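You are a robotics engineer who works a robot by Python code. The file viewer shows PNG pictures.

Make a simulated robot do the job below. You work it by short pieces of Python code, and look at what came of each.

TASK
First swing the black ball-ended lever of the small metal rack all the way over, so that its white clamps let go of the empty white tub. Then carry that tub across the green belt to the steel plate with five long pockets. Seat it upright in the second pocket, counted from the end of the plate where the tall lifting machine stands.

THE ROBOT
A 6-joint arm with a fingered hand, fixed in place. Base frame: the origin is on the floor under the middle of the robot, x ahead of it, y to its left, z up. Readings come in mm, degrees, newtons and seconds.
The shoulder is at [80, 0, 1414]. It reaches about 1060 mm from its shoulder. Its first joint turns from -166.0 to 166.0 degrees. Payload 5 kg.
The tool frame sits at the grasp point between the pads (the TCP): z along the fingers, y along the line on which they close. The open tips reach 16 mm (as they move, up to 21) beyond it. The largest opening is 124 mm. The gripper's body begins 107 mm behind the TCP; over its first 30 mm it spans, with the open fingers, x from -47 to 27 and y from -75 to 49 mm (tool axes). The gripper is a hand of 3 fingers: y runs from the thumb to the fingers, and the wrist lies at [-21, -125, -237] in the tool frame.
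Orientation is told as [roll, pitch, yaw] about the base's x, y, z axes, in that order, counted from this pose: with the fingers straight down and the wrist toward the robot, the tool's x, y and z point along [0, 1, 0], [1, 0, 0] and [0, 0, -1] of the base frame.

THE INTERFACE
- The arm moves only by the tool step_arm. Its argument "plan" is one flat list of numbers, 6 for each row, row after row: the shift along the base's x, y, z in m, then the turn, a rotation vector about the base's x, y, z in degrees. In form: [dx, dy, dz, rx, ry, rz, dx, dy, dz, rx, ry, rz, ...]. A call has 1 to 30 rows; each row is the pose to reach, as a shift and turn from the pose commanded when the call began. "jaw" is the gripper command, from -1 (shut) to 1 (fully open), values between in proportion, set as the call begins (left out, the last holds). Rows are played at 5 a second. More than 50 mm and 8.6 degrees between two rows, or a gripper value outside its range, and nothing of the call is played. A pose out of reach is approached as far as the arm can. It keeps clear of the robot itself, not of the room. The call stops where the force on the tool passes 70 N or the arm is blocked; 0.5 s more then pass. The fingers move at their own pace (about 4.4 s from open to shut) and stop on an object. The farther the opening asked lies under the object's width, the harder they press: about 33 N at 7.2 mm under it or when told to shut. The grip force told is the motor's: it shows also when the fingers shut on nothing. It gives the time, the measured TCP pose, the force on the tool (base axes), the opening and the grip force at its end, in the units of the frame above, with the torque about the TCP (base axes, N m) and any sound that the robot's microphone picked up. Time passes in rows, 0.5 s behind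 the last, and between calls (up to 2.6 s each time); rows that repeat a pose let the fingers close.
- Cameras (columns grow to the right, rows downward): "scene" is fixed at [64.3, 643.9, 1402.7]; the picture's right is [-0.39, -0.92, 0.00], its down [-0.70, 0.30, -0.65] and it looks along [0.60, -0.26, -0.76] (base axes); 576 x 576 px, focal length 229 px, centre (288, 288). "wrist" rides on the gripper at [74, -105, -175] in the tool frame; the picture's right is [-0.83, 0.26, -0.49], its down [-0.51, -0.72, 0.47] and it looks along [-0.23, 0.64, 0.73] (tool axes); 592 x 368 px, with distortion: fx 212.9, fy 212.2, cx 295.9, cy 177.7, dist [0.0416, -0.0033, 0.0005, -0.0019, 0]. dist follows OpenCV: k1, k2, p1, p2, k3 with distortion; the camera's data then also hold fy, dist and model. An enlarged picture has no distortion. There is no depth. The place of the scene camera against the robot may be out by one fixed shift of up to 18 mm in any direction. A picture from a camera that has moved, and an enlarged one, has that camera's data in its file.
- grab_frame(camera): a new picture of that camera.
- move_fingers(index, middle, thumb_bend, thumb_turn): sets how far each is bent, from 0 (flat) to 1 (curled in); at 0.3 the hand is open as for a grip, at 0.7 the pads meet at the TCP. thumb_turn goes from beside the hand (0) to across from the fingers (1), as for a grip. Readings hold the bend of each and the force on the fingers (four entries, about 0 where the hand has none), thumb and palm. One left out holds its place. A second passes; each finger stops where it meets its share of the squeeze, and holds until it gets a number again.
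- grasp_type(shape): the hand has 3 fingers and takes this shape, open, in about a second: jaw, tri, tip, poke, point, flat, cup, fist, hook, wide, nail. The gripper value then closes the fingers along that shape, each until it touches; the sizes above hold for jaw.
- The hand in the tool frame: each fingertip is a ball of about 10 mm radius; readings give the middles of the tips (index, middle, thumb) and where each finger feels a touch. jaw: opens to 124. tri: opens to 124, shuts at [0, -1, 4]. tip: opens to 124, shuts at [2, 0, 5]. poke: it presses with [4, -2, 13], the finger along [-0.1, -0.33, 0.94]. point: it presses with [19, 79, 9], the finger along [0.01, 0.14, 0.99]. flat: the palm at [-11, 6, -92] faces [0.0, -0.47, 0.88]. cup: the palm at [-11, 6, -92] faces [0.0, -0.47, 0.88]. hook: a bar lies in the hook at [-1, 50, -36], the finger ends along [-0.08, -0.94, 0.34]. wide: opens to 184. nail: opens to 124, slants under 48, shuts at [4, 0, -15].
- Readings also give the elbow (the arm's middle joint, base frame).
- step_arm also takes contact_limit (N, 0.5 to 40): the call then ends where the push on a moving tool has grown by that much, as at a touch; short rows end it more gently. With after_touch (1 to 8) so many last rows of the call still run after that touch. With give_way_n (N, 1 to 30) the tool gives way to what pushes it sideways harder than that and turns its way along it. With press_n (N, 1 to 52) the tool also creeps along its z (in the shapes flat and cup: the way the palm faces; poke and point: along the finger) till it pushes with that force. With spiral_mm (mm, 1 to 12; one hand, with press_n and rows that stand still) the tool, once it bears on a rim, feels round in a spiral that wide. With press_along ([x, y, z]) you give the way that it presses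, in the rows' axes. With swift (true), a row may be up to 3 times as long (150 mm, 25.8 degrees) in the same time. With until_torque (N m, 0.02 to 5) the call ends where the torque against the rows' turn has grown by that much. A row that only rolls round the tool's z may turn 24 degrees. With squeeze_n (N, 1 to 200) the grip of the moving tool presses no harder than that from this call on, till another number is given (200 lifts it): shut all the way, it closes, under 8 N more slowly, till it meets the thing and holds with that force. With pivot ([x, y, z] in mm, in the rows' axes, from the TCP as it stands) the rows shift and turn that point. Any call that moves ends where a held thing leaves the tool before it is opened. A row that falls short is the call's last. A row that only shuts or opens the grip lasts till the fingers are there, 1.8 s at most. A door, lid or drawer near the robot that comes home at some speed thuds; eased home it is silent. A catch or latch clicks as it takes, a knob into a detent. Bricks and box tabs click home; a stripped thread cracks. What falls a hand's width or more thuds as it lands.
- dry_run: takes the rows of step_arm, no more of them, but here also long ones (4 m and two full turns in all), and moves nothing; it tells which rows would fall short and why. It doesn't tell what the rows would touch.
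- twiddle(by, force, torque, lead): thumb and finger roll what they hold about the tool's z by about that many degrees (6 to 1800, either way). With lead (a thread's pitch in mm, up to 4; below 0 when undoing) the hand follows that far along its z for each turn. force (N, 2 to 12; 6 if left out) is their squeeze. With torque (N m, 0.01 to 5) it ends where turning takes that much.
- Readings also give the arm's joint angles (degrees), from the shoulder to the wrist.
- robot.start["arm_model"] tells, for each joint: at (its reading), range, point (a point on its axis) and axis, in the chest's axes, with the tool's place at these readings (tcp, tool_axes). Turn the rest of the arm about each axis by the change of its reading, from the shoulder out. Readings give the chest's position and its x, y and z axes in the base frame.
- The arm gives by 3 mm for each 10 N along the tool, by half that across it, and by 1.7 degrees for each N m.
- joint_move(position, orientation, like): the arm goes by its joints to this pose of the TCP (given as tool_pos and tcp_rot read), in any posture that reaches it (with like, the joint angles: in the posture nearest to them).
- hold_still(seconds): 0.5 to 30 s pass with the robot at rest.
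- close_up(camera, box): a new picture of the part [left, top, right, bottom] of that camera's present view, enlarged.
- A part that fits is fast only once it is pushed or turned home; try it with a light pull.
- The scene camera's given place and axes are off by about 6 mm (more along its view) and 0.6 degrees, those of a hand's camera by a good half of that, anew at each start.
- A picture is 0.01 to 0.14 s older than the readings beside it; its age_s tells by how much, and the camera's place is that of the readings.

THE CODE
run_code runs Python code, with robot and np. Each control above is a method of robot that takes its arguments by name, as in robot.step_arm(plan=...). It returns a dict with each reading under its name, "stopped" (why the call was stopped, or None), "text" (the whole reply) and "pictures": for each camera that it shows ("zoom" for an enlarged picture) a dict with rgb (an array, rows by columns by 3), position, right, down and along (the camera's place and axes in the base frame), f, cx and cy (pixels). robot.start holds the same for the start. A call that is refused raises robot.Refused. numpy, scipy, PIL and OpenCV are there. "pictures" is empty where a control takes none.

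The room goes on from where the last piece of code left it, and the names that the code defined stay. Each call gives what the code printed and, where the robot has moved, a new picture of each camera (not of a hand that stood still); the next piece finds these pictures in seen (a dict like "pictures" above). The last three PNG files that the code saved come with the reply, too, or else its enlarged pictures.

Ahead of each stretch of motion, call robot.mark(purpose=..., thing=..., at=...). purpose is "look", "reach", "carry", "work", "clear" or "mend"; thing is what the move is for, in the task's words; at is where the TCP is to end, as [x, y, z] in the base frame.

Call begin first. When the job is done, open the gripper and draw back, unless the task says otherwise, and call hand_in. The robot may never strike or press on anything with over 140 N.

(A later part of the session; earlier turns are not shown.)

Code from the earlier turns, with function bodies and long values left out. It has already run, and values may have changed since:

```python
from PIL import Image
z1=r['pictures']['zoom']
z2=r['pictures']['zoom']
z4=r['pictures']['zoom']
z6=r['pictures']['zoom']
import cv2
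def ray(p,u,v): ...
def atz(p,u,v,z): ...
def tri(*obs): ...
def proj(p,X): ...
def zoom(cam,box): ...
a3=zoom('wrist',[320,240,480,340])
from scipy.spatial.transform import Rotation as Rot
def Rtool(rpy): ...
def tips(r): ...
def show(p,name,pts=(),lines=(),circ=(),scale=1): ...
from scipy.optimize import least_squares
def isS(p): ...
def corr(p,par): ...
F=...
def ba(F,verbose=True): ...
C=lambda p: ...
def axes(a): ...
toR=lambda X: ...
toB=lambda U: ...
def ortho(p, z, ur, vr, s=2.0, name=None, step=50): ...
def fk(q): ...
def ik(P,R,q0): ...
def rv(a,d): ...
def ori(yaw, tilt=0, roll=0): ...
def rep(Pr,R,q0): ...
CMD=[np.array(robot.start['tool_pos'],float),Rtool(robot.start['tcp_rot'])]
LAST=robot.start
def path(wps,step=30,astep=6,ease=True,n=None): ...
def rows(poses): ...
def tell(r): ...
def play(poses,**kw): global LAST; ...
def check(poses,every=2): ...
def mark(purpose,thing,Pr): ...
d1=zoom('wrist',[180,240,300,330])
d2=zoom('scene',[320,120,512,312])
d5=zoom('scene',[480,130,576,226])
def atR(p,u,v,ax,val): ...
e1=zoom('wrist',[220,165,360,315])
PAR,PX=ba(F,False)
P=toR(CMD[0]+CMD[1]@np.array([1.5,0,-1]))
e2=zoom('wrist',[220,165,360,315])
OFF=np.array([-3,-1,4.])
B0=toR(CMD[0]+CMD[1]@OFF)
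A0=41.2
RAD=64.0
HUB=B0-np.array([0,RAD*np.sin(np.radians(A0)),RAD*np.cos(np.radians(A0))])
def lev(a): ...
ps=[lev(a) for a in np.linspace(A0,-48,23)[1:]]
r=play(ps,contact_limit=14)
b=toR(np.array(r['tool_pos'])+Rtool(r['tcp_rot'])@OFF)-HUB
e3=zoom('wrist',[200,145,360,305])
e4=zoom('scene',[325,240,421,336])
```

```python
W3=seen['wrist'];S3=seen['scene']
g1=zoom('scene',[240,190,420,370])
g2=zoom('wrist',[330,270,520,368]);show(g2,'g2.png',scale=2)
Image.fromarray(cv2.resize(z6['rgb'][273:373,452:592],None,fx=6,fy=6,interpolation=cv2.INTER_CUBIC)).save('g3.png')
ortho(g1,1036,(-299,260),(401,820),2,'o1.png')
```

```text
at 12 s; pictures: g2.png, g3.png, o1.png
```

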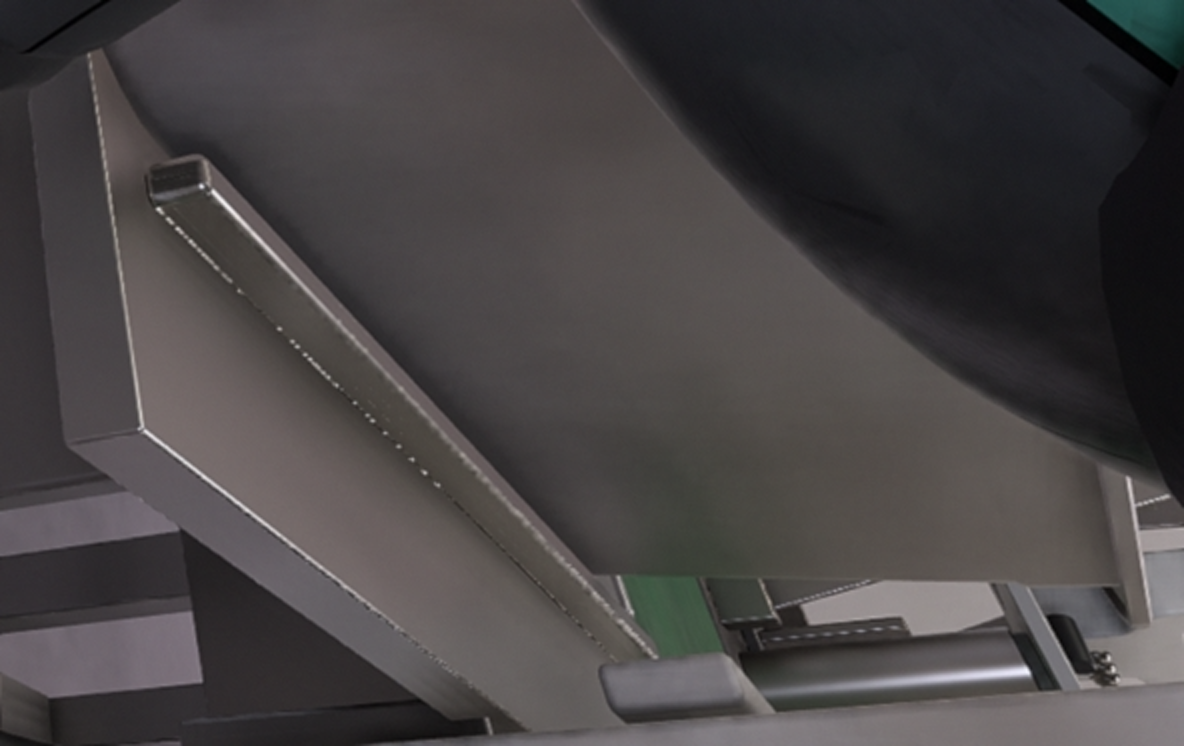

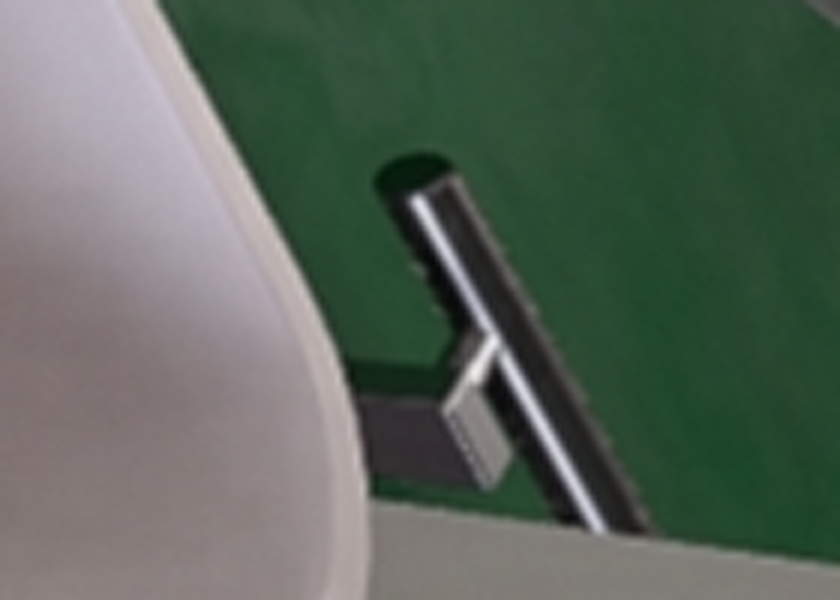

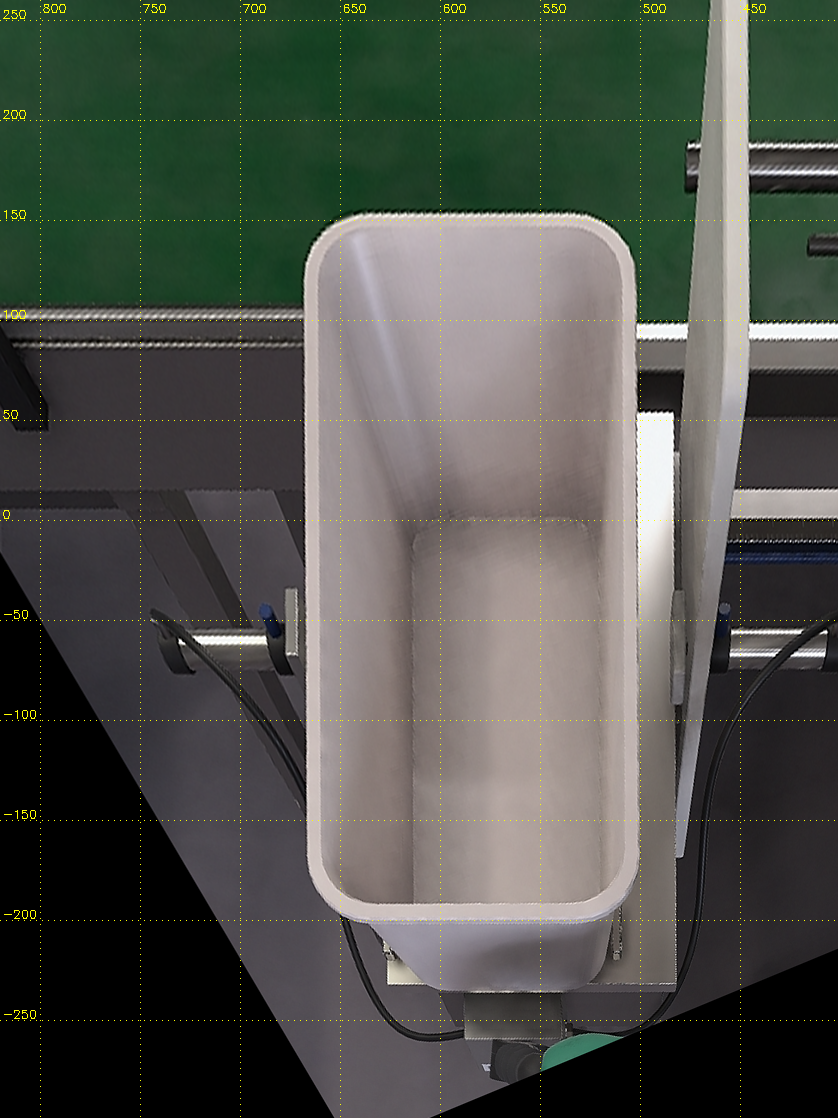

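```python
F['shelf']=([(z2,347,515,1.5),(g2,141/2,429/2,1)],{})
F['rail']=([(z1,548,271,2),(g2,207/2,188/2,1.5)],{})
F['rod']=([(d2,397/2,645/2,1.5),(a3,433,321,1.5)],{})
for n,(x,y,s) in {'lbTL':(575,317,1.5),'lbTR':(552,485,1),'lbBR':(511,498,1),'rf':(268,640,1.5),'f1':(187,267,1.5),'f2':(285,90,1.5)}.items(): F[n][0].append((e3,x/2,y/2,s))
F['rf2']=([(z4,481,388,5),(e1,68/2,481/2,2)],{2:(5,3)})
def key(p): return tuple(np.round(p['position'],1))
PP={}
def corr2(p,par,pp):
    q=corr(p,par)
    if key(p) in pp:
        e=pp[key(p)];R=Rot.from_rotvec(np.radians(e[3:])).as_matrix();q['position']=q['position']+e[:3]
        for k in('right','down','along'): q[k]=R@q[k]
    return q
def ba2(F,extra=None):
    names=list(F);keys=sorted({key(o[0]) for n in F for o in F[n][0] if not isS(o[0])})
    X0=[[F[n][1][i][0] for i in range(3)] if len(F[n][1])==3 else (PX[n] if n in PX else tri(*[(C(o[0]),o[1],o[2]) for o in F[n][0]])[0]) for n in names]
    sig=np.array([12,12,12,.45,.45,.45,2,2,2.5,.25,.25,.25]);nk=6*len(keys);sk=np.tile([.7,.7,.7,.15,.15,.15],len(keys))
    def res(x,det=False):
        par=x[:12];pp=dict(zip(keys,x[12:12+nk].reshape(-1,6)));X=x[12+nk:].reshape(-1,3);r=list(par/sig)+list(x[12:12+nk]/sk);D={};cache={}
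        for n,P in zip(names,X):
            ob,kn=F[n];rr=[]
            for p,u,v,s in ob:
                if id(p) not in cache: cache[id(p)]=corr2(p,par,pp)
                rr+=list((proj(cache[id(p)],P)[0]-[u,v])/s)
            for i,(m,s) in kn.items(): rr.append((P[i]-m)/s)
            r+=rr;D[n]=(P,np.round(rr,1))
        if extra: r+=extra({n:D[n][0] for n in D})
        return (D,pp) if det else np.array(r)
    s=least_squares(res,np.r_[PAR,np.zeros(nk),np.ravel(X0)],loss='soft_l1',f_scale=2,x_scale='jac')
    D,pp=res(s.x,True);print('par',s.x[:12].round(2));print('sd',np.sqrt(np.diag(np.linalg.inv(s.jac.T@s.jac)))[:12].round(2))
    for n in D: print(n,toR(D[n][0]).round(1),D[n][1])
    return s.x[:12],{n:D[n][0] for n in D},pp
ex=lambda X:[(X['bxL'][2]-X['bxR'][2])/.5,(X['lbTL'][2]-X['lbTR'][2])/.5,(X['k1'][2]-X['k4'][2])/.5,(X['k1'][0]-X['k2'][0])/.5,(X['k1'][1]-X['k2'][1])/.5]
PAR,PX,PP=ba2(F,ex)
C=lambda p:corr2(p,PAR,PP)
for v in (468,472,476):
    print('post',[atR(d2,x/2,y/2,1,v) for x,y in [(467,496),(410,785),(375,885),(258,1150)]])
    print('   w far',atR(z6,452+375/6,273+497/6,1,v),atR(z6,592,273+565/6,1,v),'w near',atR(g2,190,372.5,1,v),atR(g2,592,341,1,v))
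ortho(g1,1034,(-299,260),(401,820),2,'o1.png')
ortho(d2,912,(601,1150),(1,660),1.8,'o2.png')
ortho(d5,1034,(601,1150),(-299,160),1.8,'o3.png')
```

```text
par [ 6.04 11.61  6.47  0.65 -0.04  0.71 -1.08  1.08  0.72  0.04  0.06 -0.06]
sd [2.52 1.93 1.93 0.18 0.18 0.18 1.05 1.18 1.72 0.17 0.15 0.17]
thumb [ -88.3  693.  1114.6] [ 0.2 -0.2 -0.1 -0.3 -0.3  0.1 -0.1]
index [   7.   800.2 1113.6] [-0.2  0.1 -0.1  0.1  0.1 -0.2  0.1]
middle [  25.5  784.  1112.2] [-0.4  0.4  0.3 -0.1  0.3]
blue [ 15.7 714.8 973.8] [ 0.2 -0.1 -0.1 -0. ]
hose [ 15.1 780.8 972.5] [-0.3  0.2  0.2  0.1]
f1 [  20.1 1231.8    5.2] [ 0.4  0.4  0.  -1.  -0.  -0.1  0.1]
f2 [  19.9 1597.6    5. ] [ 0.1  0.4  0.3 -0.3  0.3 -0.2 -0. ]
f3 [ 900.7 1598.2    5. ] [ 0.1 -0.1 -0.2 -0.  -0. ]
k1 [-119.6 1199.9  895.4] [-0.2  0.   0.2  0.4]
k2 [-119.6 1199.9  789.1] [-0.2  0.1  0.2  0.1]
k3 [ -79.3 1171.1  763.2] [ 0.1  0.1 -0.1 -0.2]
k4 [-120.  1223.6  895.3] [-0.1 -0.5 -0.3  0.4]
ball [-235.7  627.7  902.4] [ 0.4  0.   0.2 -0.2 -0.1 -0.2]
bxL [-194.9  619.1  878.1] [ 0.1 -0.  -0.  -0.1]
bxR [-195.3  551.1  878.1] [-0.7 -0.1  0.1  0.4 -0.2 -0.1]
lbTL [-196.8  614.9  834.1] [ 0.3  0.  -0.2 -0.4  0.3  0.4 -0.1 -0.3]
lbTR [-196.9  555.   834.1] [-0.3 -0.4 -0.4  0.3  0.4  0.1 -0.5 -0.2]
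lbBR [-196.7  555.2  820.1] [ 0.1  0.5  0.1 -0.3  0.3  0.1  0.1  0.3]
hubF [-211.2  585.1  855.7] [-0.   0.1  0.3  0.3 -0.2 -0.3]
rf [303.6 897.6   5.1] [ 0.1 -0.4 -0.4  0.1  0.2  0.3  0. ]
shelf [-175.8  473.1  918.6] [ 0.3 -0.1 -0.  -0.1]
rail [-160.8  509.2  929.4] [-0.2  0.1  0.1  0.1]
rod [298.  464.5 958.9] [-0.2  0.6  0.3 -0.1]
rf2 [ 95.9 582.8   5.1] [-0.1 -0.7 -0.8 -0.1  0. ]
post [array([ 168.9,  468. , 1114.4]), array([ -27. ,  468. , 1117.1]), array([ -44.1,  468. , 1087.9]), array([-30.2, 468. , 915.5])]
   w far [198.1 468.  992.7] [ 197.6  468.  1064.4] w near [ -9.3 468.  894.9] [ -10.4  468.  1027.8]
post [array([ 117.4,  472. , 1140.5]), array([ -61.2,  472. , 1142.9]), array([ -76.8,  472. , 1116.3]), array([-64.1, 472. , 959.1])]
   w far [192.4 472.  997.4] [ 191.9  472.  1068. ] w near [ 13.9 472.  888.5] [  12.7  472.  1029.7]
post [array([  65.9,  476. , 1166.5]), array([ -95.4,  476. , 1168.7]), array([-109.5,  476. , 1144.7]), array([ -98. ,  476. , 1002.8])]
   w far [ 186.7  476.  1002.1] [ 186.2  476.  1071.6] w near [ 37.  476.  882.1] [  35.8  476.  1031.6]
at 12 s; pictures: o1.png, o2.png, o3.png
```

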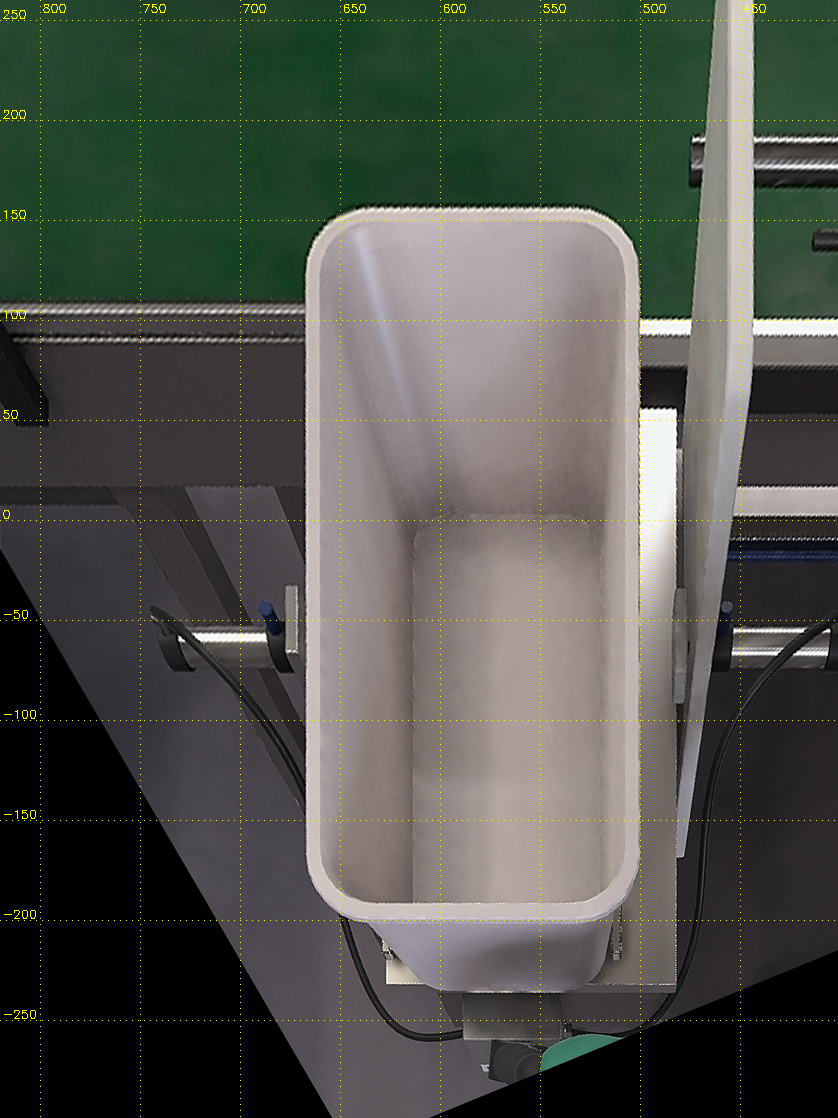

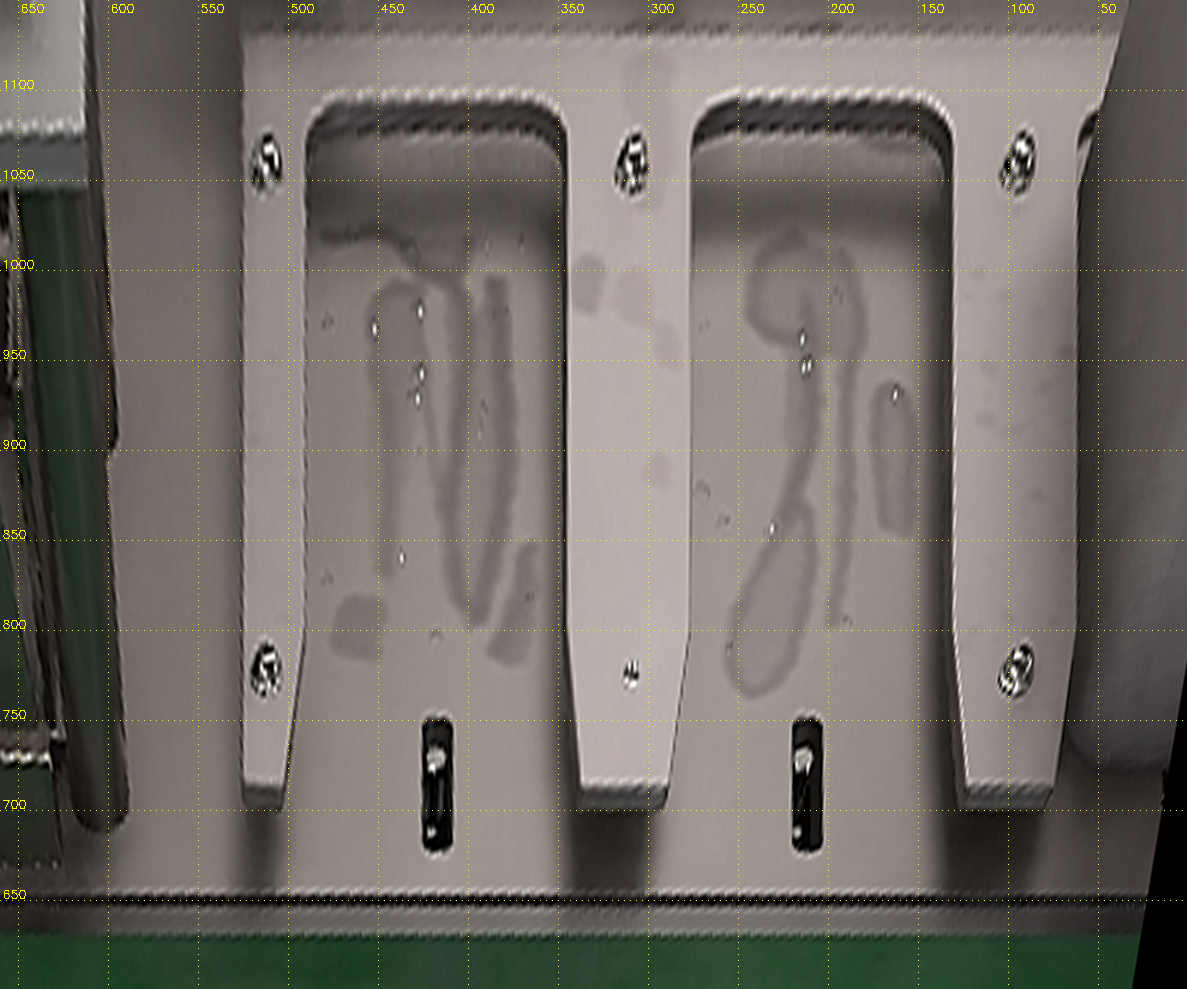

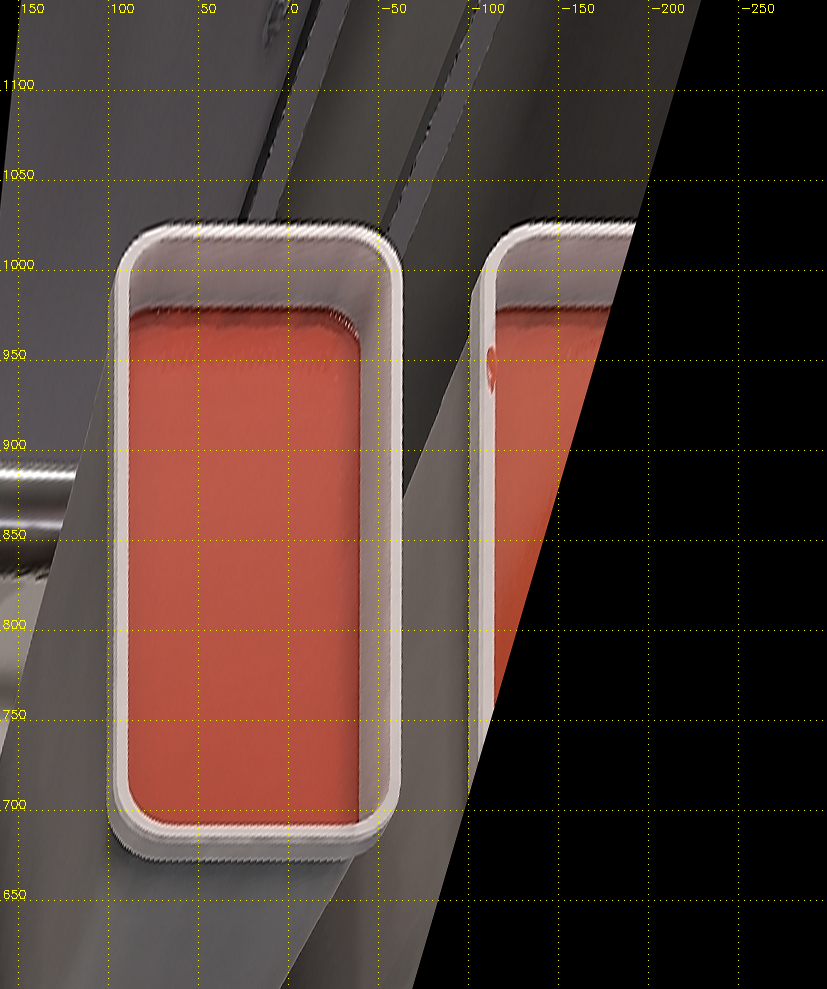

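```python
def atT(p,u,v,x,pos,rot):
    o,d=ray(p,u,v);R=Rtool(rot);o=(o-pos)@R;d=d@R;return (o+d*(x-o[0])/d[0]).round(0)
pos,rot=np.array(LAST['tool_pos']),LAST['tcp_rot']
for n,(x,y,xx) in {'thumb IP':(627,418,14),'thumb MCP':(712,420,17),'idx DIP':(650,215,20),'idx PIP':(725,103,22)}.items(): print(n,atT(e3,x/2,y/2,xx,pos,rot),atT(e3,x/2,y/2,xx+4,pos,rot))
def boxd(P,lo,hi): return np.linalg.norm(np.maximum(np.maximum(np.array(lo)-P,P-np.array(hi)),0),axis=-1)
POST=([-22,455,800],[202,468,1112])
def armclear(q):
    p,r,pts=fk(q);e=toR(pts[3]);w=toR(pts[5]);f0=toR(pts[4]);t=np.linspace(0,1,15)[:,None]
    fa=np.r_[e+(f0-e)*t,f0+(w-f0)*t]
    hand=toR(p+(np.array([-21,-125,-237])+t*np.array([10,150,130]))@r.T)
    return round(min(boxd(fa,*POST).min()-48,boxd(e,*POST)-70)),round(boxd(hand,*POST).min()-50),round(boxd(toR(p+r@[74,-105,-175]),*POST)-35)
def ori2(tilt,rho,yaw=45): return ori(yaw,tilt)@rv([1,0,0],-rho)  # rho>0: fingers point to +v
print(toR(ori2(0,10)[:,2]))
for dl in (0,-25):
 for tilt in (25,35,45):
  for rho in (0,-10,-20):
    q=LAST['joint angles'];out=[]
    for P in ([-22,657,998],[-22,670,1090],[150,680,1100],[300,680,1100],[420,640,1100],[520,400,1100],[700,290,1080],[900,281,1020],[914,281,980]):
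        q,e=ik(toB(np.array(P)+[dl,0,0]),ori2(tilt,rho),q);out.append('%s%d/%d/%d'%('X' if e>1 else '',q[3],q[5],min(armclear(q))))
        if q[3]<10: q[3]=30
    print(dl,tilt,rho,out)
```

```text
thumb IP [ 14. -28. -19.] [ 18. -34. -30.]
thumb MCP [ 17. -43. -59.] [ 21. -47. -67.]
idx DIP [ 20.  20. -11.] [ 24.  10. -23.]
idx PIP [ 22.  33. -38.] [ 26.  22. -49.]
[-0.          0.17364818 -0.98480775]
0 25 0 ['105/-92/13', '108/-102/27', '111/-99/12', '106/-94/15', '103/-92/55', '122/-104/227', '96/-97/297', '11/-60/411', 'X11/-56/400']
0 25 -10 ['98/-101/5', '100/-110/17', '103/-107/1', '99/-101/7', '97/-99/38', '119/-110/198', '96/-100/277', '23/-63/376', 'X11/-54/387']
0 25 -20 ['89/-108/-4', 'X90/-114/16', '94/-113/5', '90/-107/12', '89/-104/32', '115/-114/170', '94/-103/256', '15/-59/375', 'X11/-53/371']
0 35 0 ['101/-91/34', '105/-100/40', '110/-95/9', '108/-89/11', '107/-87/39', '127/-96/206', '103/-90/291', '44/-64/350', '28/-56/366']
0 35 -10 ['94/-100/28', '96/-107/33', '102/-103/-4', '100/-96/-2', '100/-93/21', '124/-102/186', '103/-93/271', '47/-64/329', '34/-55/341']
0 35 -20 ['84/-107/20', '87/-114/31', '93/-109/-2', '91/-102/1', '92/-99/11', '120/-107/155', '102/-95/250', '46/-64/312', '32/-54/325']
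0 45 0 ['97/-90/56', '101/-97/56', '109/-90/4', '108/-83/5', '108/-80/26', '130/-87/187', '108/-82/289', '56/-59/328', '44/-53/335']
0 45 -10 ['89/-98/51', '92/-105/50', '101/-98/-8', '101/-91/-8', '102/-87/10', '128/-92/161', '109/-83/270', '59/-58/307', '49/-51/312']
0 45 -20 ['79/-105/43', '82/-111/47', '91/-105/-13', '91/-97/-13', '94/-92/-3', '124/-97/139', '107/-86/250', '58/-58/288', '48/-50/293']
-25 25 0 ['104/-93/28', '106/-102/36', '111/-99/12', '108/-95/14', '106/-93/46', '125/-105/214', '101/-99/293', '40/-72/361', '17/-60/390']
-25 25 -10 ['96/-102/20', '98/-110/29', '103/-107/1', '100/-102/5', '99/-100/28', '123/-111/190', '101/-102/273', '42/-72/343', '25/-62/361']
-25 25 -20 ['87/-109/11', 'X88/-114/27', '94/-114/5', '91/-108/10', '91/-105/23', 'X119/-114/161', '99/-105/252', '40/-72/328', '20/-59/352']
-25 35 0 ['99/-92/50', '103/-100/53', '110/-96/10', '109/-90/10', '109/-88/34', '130/-97/191', '107/-92/289', '55/-69/334', '44/-62/341']
-25 35 -10 ['92/-101/44', '94/-108/47', '102/-104/-3', '101/-98/-3', '102/-95/16', '128/-103/170', '108/-95/269', '57/-69/314', '47/-61/320']
-25 35 -20 ['82/-108/35', '84/-114/45', '93/-110/-2', '92/-104/-1', '94/-100/7', '123/-108/147', '106/-97/248', '56/-69/296', '46/-61/302']
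-25 45 0 ['94/-91/72', '98/-98/70', '108/-91/5', '109/-84/4', '110/-81/25', '133/-88/172', '112/-83/289', '64/-62/318', '55/-56/322']
-25 45 -10 ['86/-99/66', '90/-105/65', '100/-99/-8', '101/-92/-9', '104/-88/9', '131/-93/145', '113/-85/270', '67/-62/298', '58/-55/301']
-25 45 -20 ['76/-106/57', '79/-112/61', '90/-106/-11', '92/-98/-14', '96/-94/-4', '127/-99/122', '112/-87/250', '66/-62/278', '58/-55/282']
at 12 s; pictures: none, as the robot has not moved
```

```python
RT=ori(45,35,-6.5)@rv([1,0,0],8)
GP=np.array([-37,657.5,998.]);zt=toR(RT[:,2]);print(zt,toR(RT[:,1]),toR(RT[:,0]))
GP=GP-zt*0  # TCP
ROD=([255,-800,900],[312,470,985])
def clear2(q):
    p,r,pts=fk(q);e=toR(pts[3]);return armclear(q)+(round(boxd(e,*ROD)-70),)
def check2(poses,every=3,q=None):
    q=LAST['joint angles'] if q is None else q
    for i,(p,R) in enumerate(poses):
        if i%every==0 or i==len(poses)-1: q=rep(p,R,q);print('      clear',clear2(q))
    return q
P1,R1=lev(-41.5)
P2=P1-toR(R1[:,2])*60
mark('clear','black ball-ended lever',P2)
ps=[(P1,R1)]*3+[(P1-toR(R1[:,2])*d,R1) for d in (3,10,24,42,60)]
r=play(ps,jaw=0.0)
PRE=GP-zt*105
ps=path([([-275,560,1040],ori(45,28,5)),([-205,635,1100],ori(45,33,-6)),(PRE,RT)])
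check2(ps);print(robot.dry_run(plan=rows(ps))['text'])
if not r['stopped']:
    mark('reach','empty white tub',GP)
    r=play(ps)
h1=zoom('scene',[262,325,342,405]);show(h1,'h1.png')
```

```text
[ 0.56799443 -0.23010667 -0.79021089] [ 0.07982641  0.97099687 -0.22537262] [-0.81915204 -0.0649307  -0.5698894 ]
stopped None | room [-262.9  530.2  958.3] rot [-25.2, -13.1, 45.0] F(room) [ 0.3 -0.3 -0.1] T(room) [-0.01 -0.01  0.02] w 61.7 gf 0.0 ff [0.0, 0.0, 0.1, 0.1, 0.0, 0.0] q [-98.0, 15.9, 0.0, 99.4, -53.7, -94.6, 32.0]
[-266.  532.  961.] err 0.0 q [-98.  17.   0.  99. -53. -95.  32.] elbow [ -69.  151. 1028.] wrist [-348.  361. 1152.] cam [-407.  402. 1061.]
      clear (223, 237, 354, 257)
[-275.  550. 1021.] err 0.0 q [ -96.   25.    0.   98.  -51. -103.   22.] elbow [-108.  191. 1056.] wrist [-364.  398. 1225.] cam [-420.  430. 1129.]
      clear (208, 257, 365, 300)
[-250.  597. 1080.] err 0.0 q [ -89.   35.    0.   93.  -48. -109.    9.] elbow [-133.  251. 1099.] wrist [-352.  475. 1297.] cam [-402.  493. 1195.]
      clear (162, 271, 355, 335)
[-185.  647. 1100.] err 0.0 q [ -81.   41.    0.   88.  -45. -110.    0.] elbow [-118.  300. 1125.] wrist [-300.  553. 1324.] cam [-345.  560. 1218.]
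      clear (113, 263, 317, 328)
[-114.  677. 1088.] err 0.0 q [ -73.   41.    0.   85.  -42. -110.   -4.] elbow [ -87.  325. 1130.] wrist [-239.  607. 1315.] cam [-281.  607. 1207.]
      clear (77, 244, 274, 302)
[ -97.  682. 1081.] err 0.0 q [ -72.   41.    0.   84.  -42. -110.   -5.] elbow [ -79.  328. 1129.] wrist [-224.  617. 1309.] cam [-265.  615. 1201.]
      clear (68, 239, 263, 294)
every row is in reach
fingertips at the last pose, as now bent (base frame): [[441.0, 577.0, 1064.0], [456.0, 563.0, 1079.0], [384.0, 520.0, 1089.0]]
stopped None | room [ -95.   681.1 1084.2] rot [-35.6, 13.1, 40.2] F(room) [-0.1 -0.1 -0.1] T(room) [0.   0.01 0.01] w 61.7 gf 0.1 ff [0.0, 0.1, 0.0, 0.0, 0.0, 0.1] q [-71.5, 41.2, 0.0, 84.6, -41.8, -109.8, -5.1]
at 18 s; pictures: scene, wrist, h1.png
```

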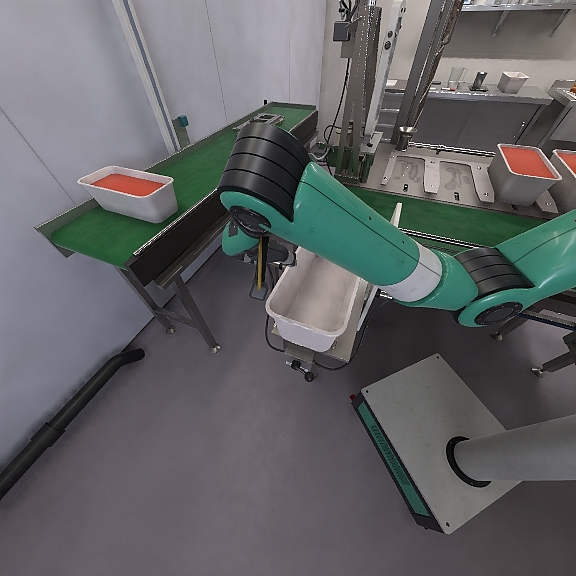

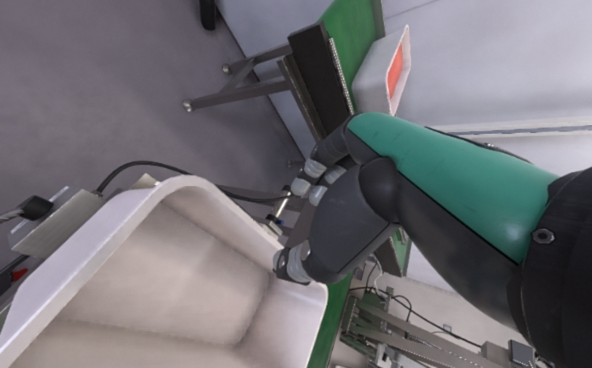

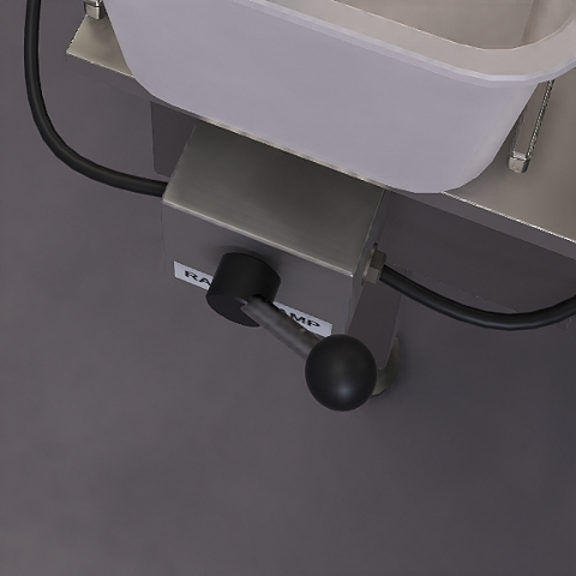

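```python
W4=seen['wrist']
b=atR(h1,341,372,0,-235.7);h=toR(PX['hubF']);print(b,np.degrees(np.arctan2(b[1]-h[1],b[2]-h[2])),np.hypot(b[1]-h[1],b[2]-h[2]))
def rrect(a,b,r,z,n=8):
    out=[]
    for cx,cy,a0 in ((a-r,b-r,0),(-a+r,b-r,90),(-a+r,-b+r,180),(a-r,-b+r,270)):
        for t in np.radians(np.linspace(a0,a0+90,n)): out.append([cx+r*np.cos(t),cy+r*np.sin(t),z])
    out.append(out[0]);out=np.array(out);res=[]
    for i in range(len(out)-1):
        m=max(1,int(np.linalg.norm(out[i+1]-out[i])/10));res+=list(np.linspace(out[i],out[i+1],m,endpoint=False))
    return np.array(res+[out[0]])
TUB=[rrect(178,83,32,0),rrect(171,76,25,0),rrect(158,63,16,-113)]
def tublines(c,R=np.eye(3)): return [toB(L@R.T+np.array(c)) for L in TUB]
TC=np.array([-22,584,1034.])
show(C(W4),'w4.png',lines=tublines(TC),pts=[toB(GP)],scale=2)
h2=zoom('wrist',[220,180,340,260]);show(C(h2),'h2.png',lines=tublines(TC),pts=[toB(GP)],scale=2)
```

```text
[-235.7  542.6  903.4] -41.72066463914047 63.86721891181901
at 18 s; pictures: w4.png, h2.png
```

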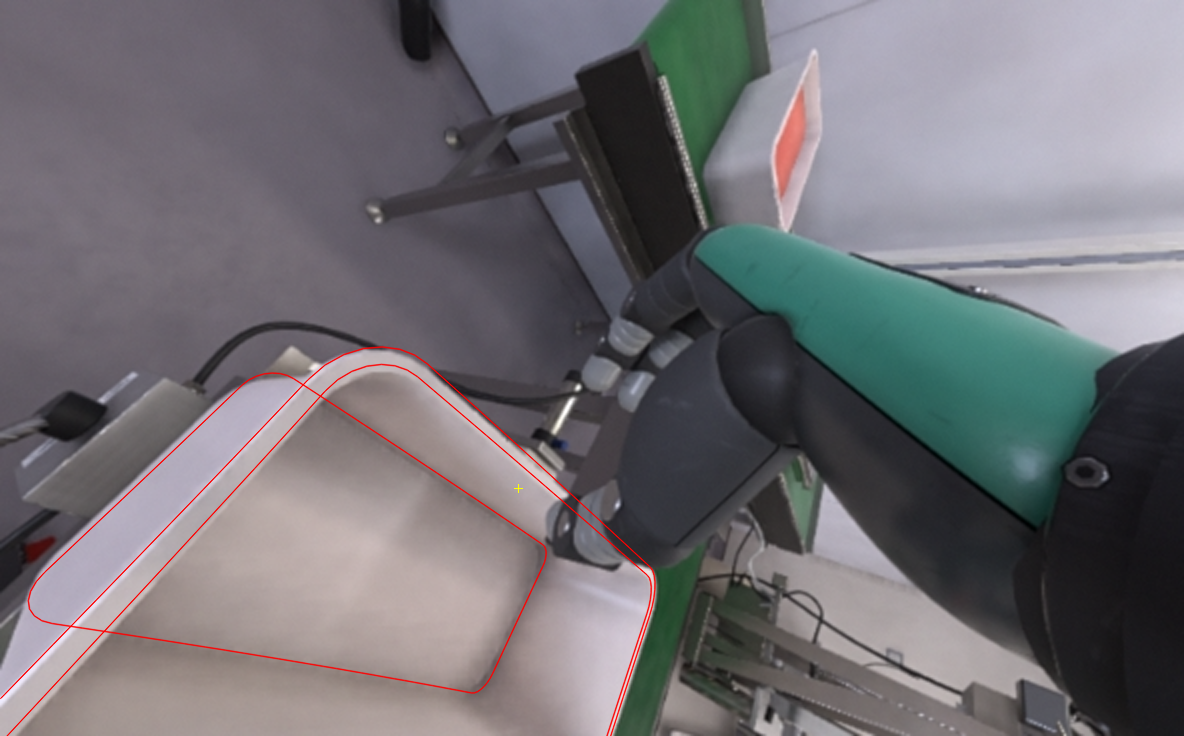

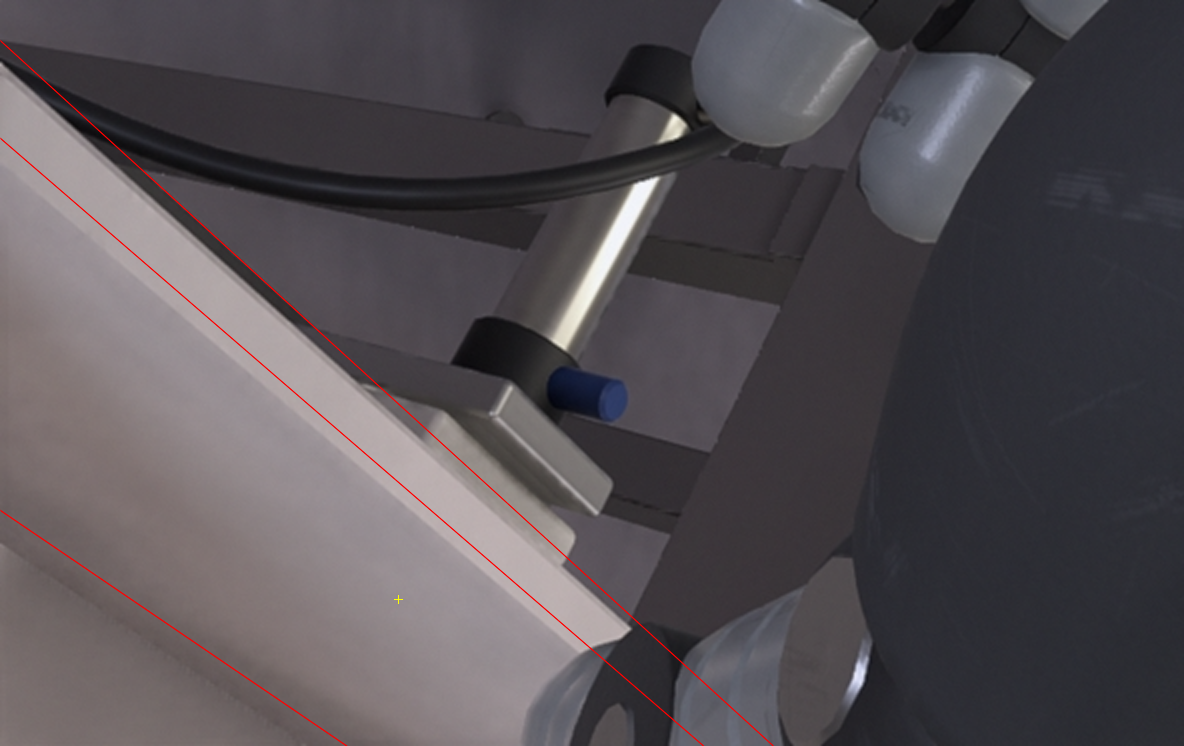

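```python
GP=np.array([-41,656.5,1000.])
mark('reach','empty white tub',GP)
ps=path([(GP+np.array([-25,3,38]),RT),(GP,RT)],step=20)
check2(ps[-1:])
r=play(ps,jaw=-0.2)
if not r['stopped']:
    r=play([(GP,RT)]*8,jaw=-1,squeeze_n=200);print(r['text'])
W5=robot.grab_frame(camera='wrist')['pictures']['wrist']
show(C(W5),'w5.png',lines=tublines(TC),scale=2)
i1=zoom('scene',[240,200,420,380]);show(C(i1),'i1.png',lines=tublines(TC),scale=2)
```

```text
[ -41.  656. 1000.] err 0.0 q [ -68.   30.    0.   90.  -39. -104.   -4.] elbow [ -37.  280. 1076.] wrist [-168.  591. 1228.] cam [-209.  590. 1120.]
      clear (34, 163, 189, 236)
stopped None | room [ -39.2  656.1 1001.4] rot [-35.7, 13.0, 40.3] F(room) [ 0.3 -1.1 -0.8] T(room) [-0.05 -0.01  0.  ] w 49.9 gf 0.0 ff [0.0, 0.0, 0.0, 0.0, 0.1, 0.1] q [-67.6, 30.2, 0.0, 90.6, -39.5, -103.9, -4.3]
stopped None | room [ -39.3  656.2 1001.2] rot [-35.6, 12.7, 40.4] F(room) [0.5 0.5 0.3] T(room) [0.16 0.01 0.01] w 0.0 gf 33.3 ff [22.3, 9.0, 0.1, 0.1, 30.7, 0.0] q [-67.7, 30.1, 0.0, 90.8, -39.6, -103.7, -4.2]
clock: 22.9
tool_pos: [436.2, 491.8, 1001.2]
tcp_rot: [-35.6, 12.7, 40.4]
contact_force: [0.7, 0.0, 0.3]
mean force: [0.24, -0.07, -0.02]
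torque: [0.12, -0.11, 0.01]
gripper_width: 0.0
grasp_force: 33.3
shape: jaw
bend: [0.7, 0.71, 0.68, 1.0]
finger forces: [22.3, 9.0, 0.1, 0.1, 30.7, 0.0]
fingertips: [[9.1, 3.9, 4.3], [-15.8, 5.0, 4.0], [0.9, -12.8, 2.4]]
touch: [[9.1, -1.0, 6.1], [-15.4, -2.2, 4.7], [0.9, -4.6, 2.1]]
joint angles: [-67.7, 30.1, 0.0, 90.8, -39.6, -103.7, -4.2]
elbow: [171.6, 223.2, 1075.1]
joints allow a turn about the tool's z of: [60.0, -50.0]
chest position: [0.2, -0.3, 1414.4]
chest axes: [[1.0, 0.0, 0.0], [0.0, 1.0, -0.0001], [0.0, 0.0001, 1.0]]
at 23 s; pictures: scene, wrist, w5.png, i1.png
```

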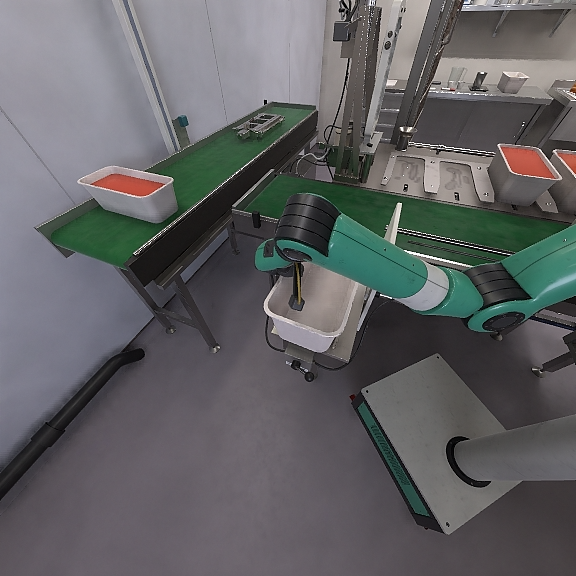

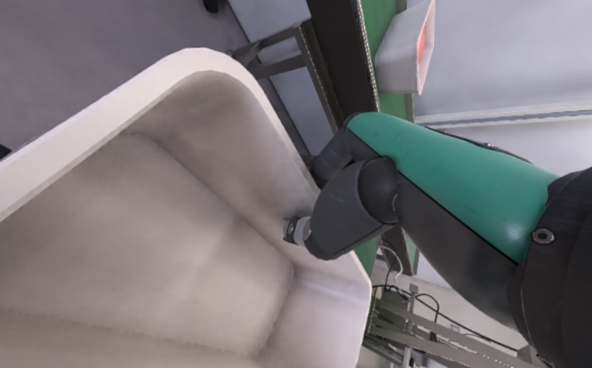

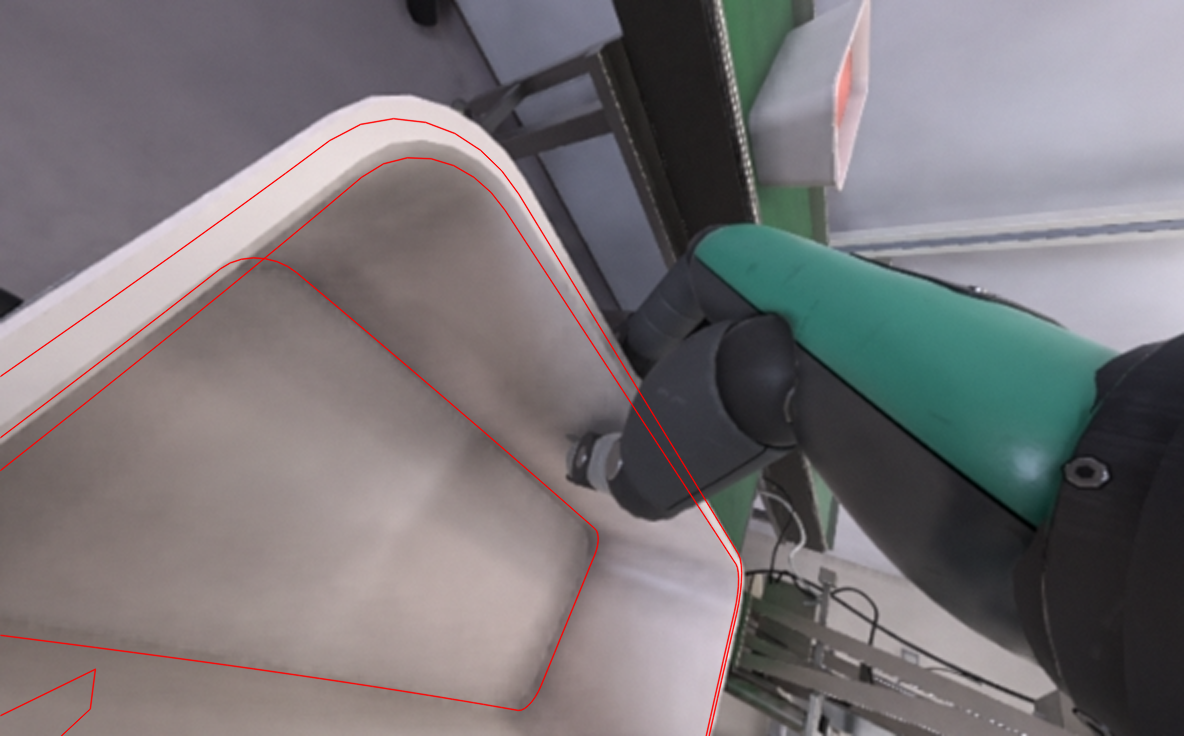

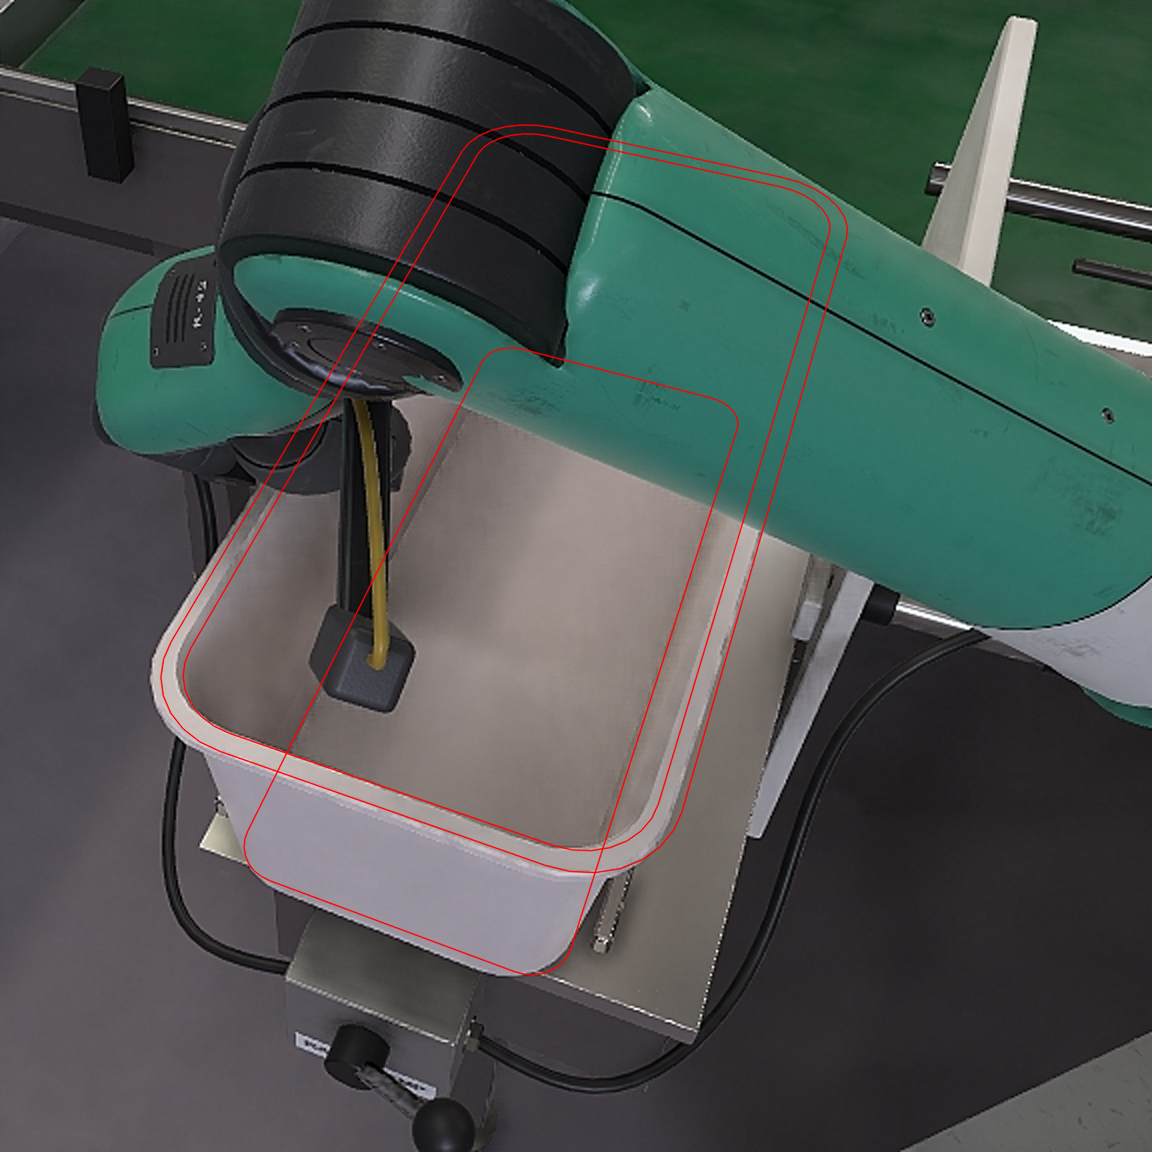

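```python
mark('carry','empty white tub',[893,280,982])
L1=GP+[0,4,95]
ps=path([(GP+[0,0,40],RT),(L1,RT)],step=16)
check2(ps[-1:])
r=play(ps);print(r['text'])
W6=robot.grab_frame(camera='wrist')['pictures']['wrist']
show(C(W6),'w5.png',lines=tublines(TC+[0,4,95]),scale=2)
i2=zoom('scene',[230,170,420,360]);show(C(i2),'i1.png',lines=tublines(TC+[0,4,95]),scale=2)
```

```text
[ -41.  661. 1095.] err 0.0 q [ -68.   37.    0.   94.  -42. -112.  -12.] elbow [ -52.  317. 1108.] wrist [-168.  595. 1323.] cam [-209.  594. 1215.]
      clear (43, 203, 213, 261)
stopped None | room [ -39.1  659.4 1095.8] rot [-35.7, 12.8, 40.4] F(room) [ 0.1 -0.7 -1.5] T(room) [ 0.15  0.01 -0.02] w 0.0 gf 33.3 ff [21.9, 8.6, 0.1, 0.0, 30.4, 0.0] q [-67.6, 37.2, 0.0, 94.9, -41.9, -112.3, -12.0]
clock: 24.8
tool_pos: [438.6, 493.9, 1095.8]
tcp_rot: [-35.7, 12.8, 40.4]
contact_force: [-0.4, -0.6, -1.5]
torque: [0.11, -0.1, -0.02]
gripper_width: 0.0
grasp_force: 33.3
shape: jaw
bend: [0.7, 0.71, 0.68, 1.0]
finger forces: [21.9, 8.6, 0.1, 0.0, 30.4, 0.0]
fingertips: [[9.1, 3.9, 4.3], [-15.8, 5.0, 4.0], [0.9, -12.8, 2.4]]
touch: [[9.4, -1.3, 5.8], [-15.3, -2.8, 4.6], [1.1, -4.9, 2.5]]
joint angles: [-67.6, 37.2, 0.0, 94.9, -41.9, -112.3, -12.0]
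elbow: [185.3, 259.3, 1105.9]
joints allow a turn about the tool's z of: [50.0, -10.0]
chest position: [0.2, -0.2, 1414.4]
chest axes: [[1.0, 0.0, 0.0], [0.0, 1.0, -0.0001], [0.0, 0.0001, 1.0]]
at 25 s; pictures: scene, wrist, w5.png, i1.png
```

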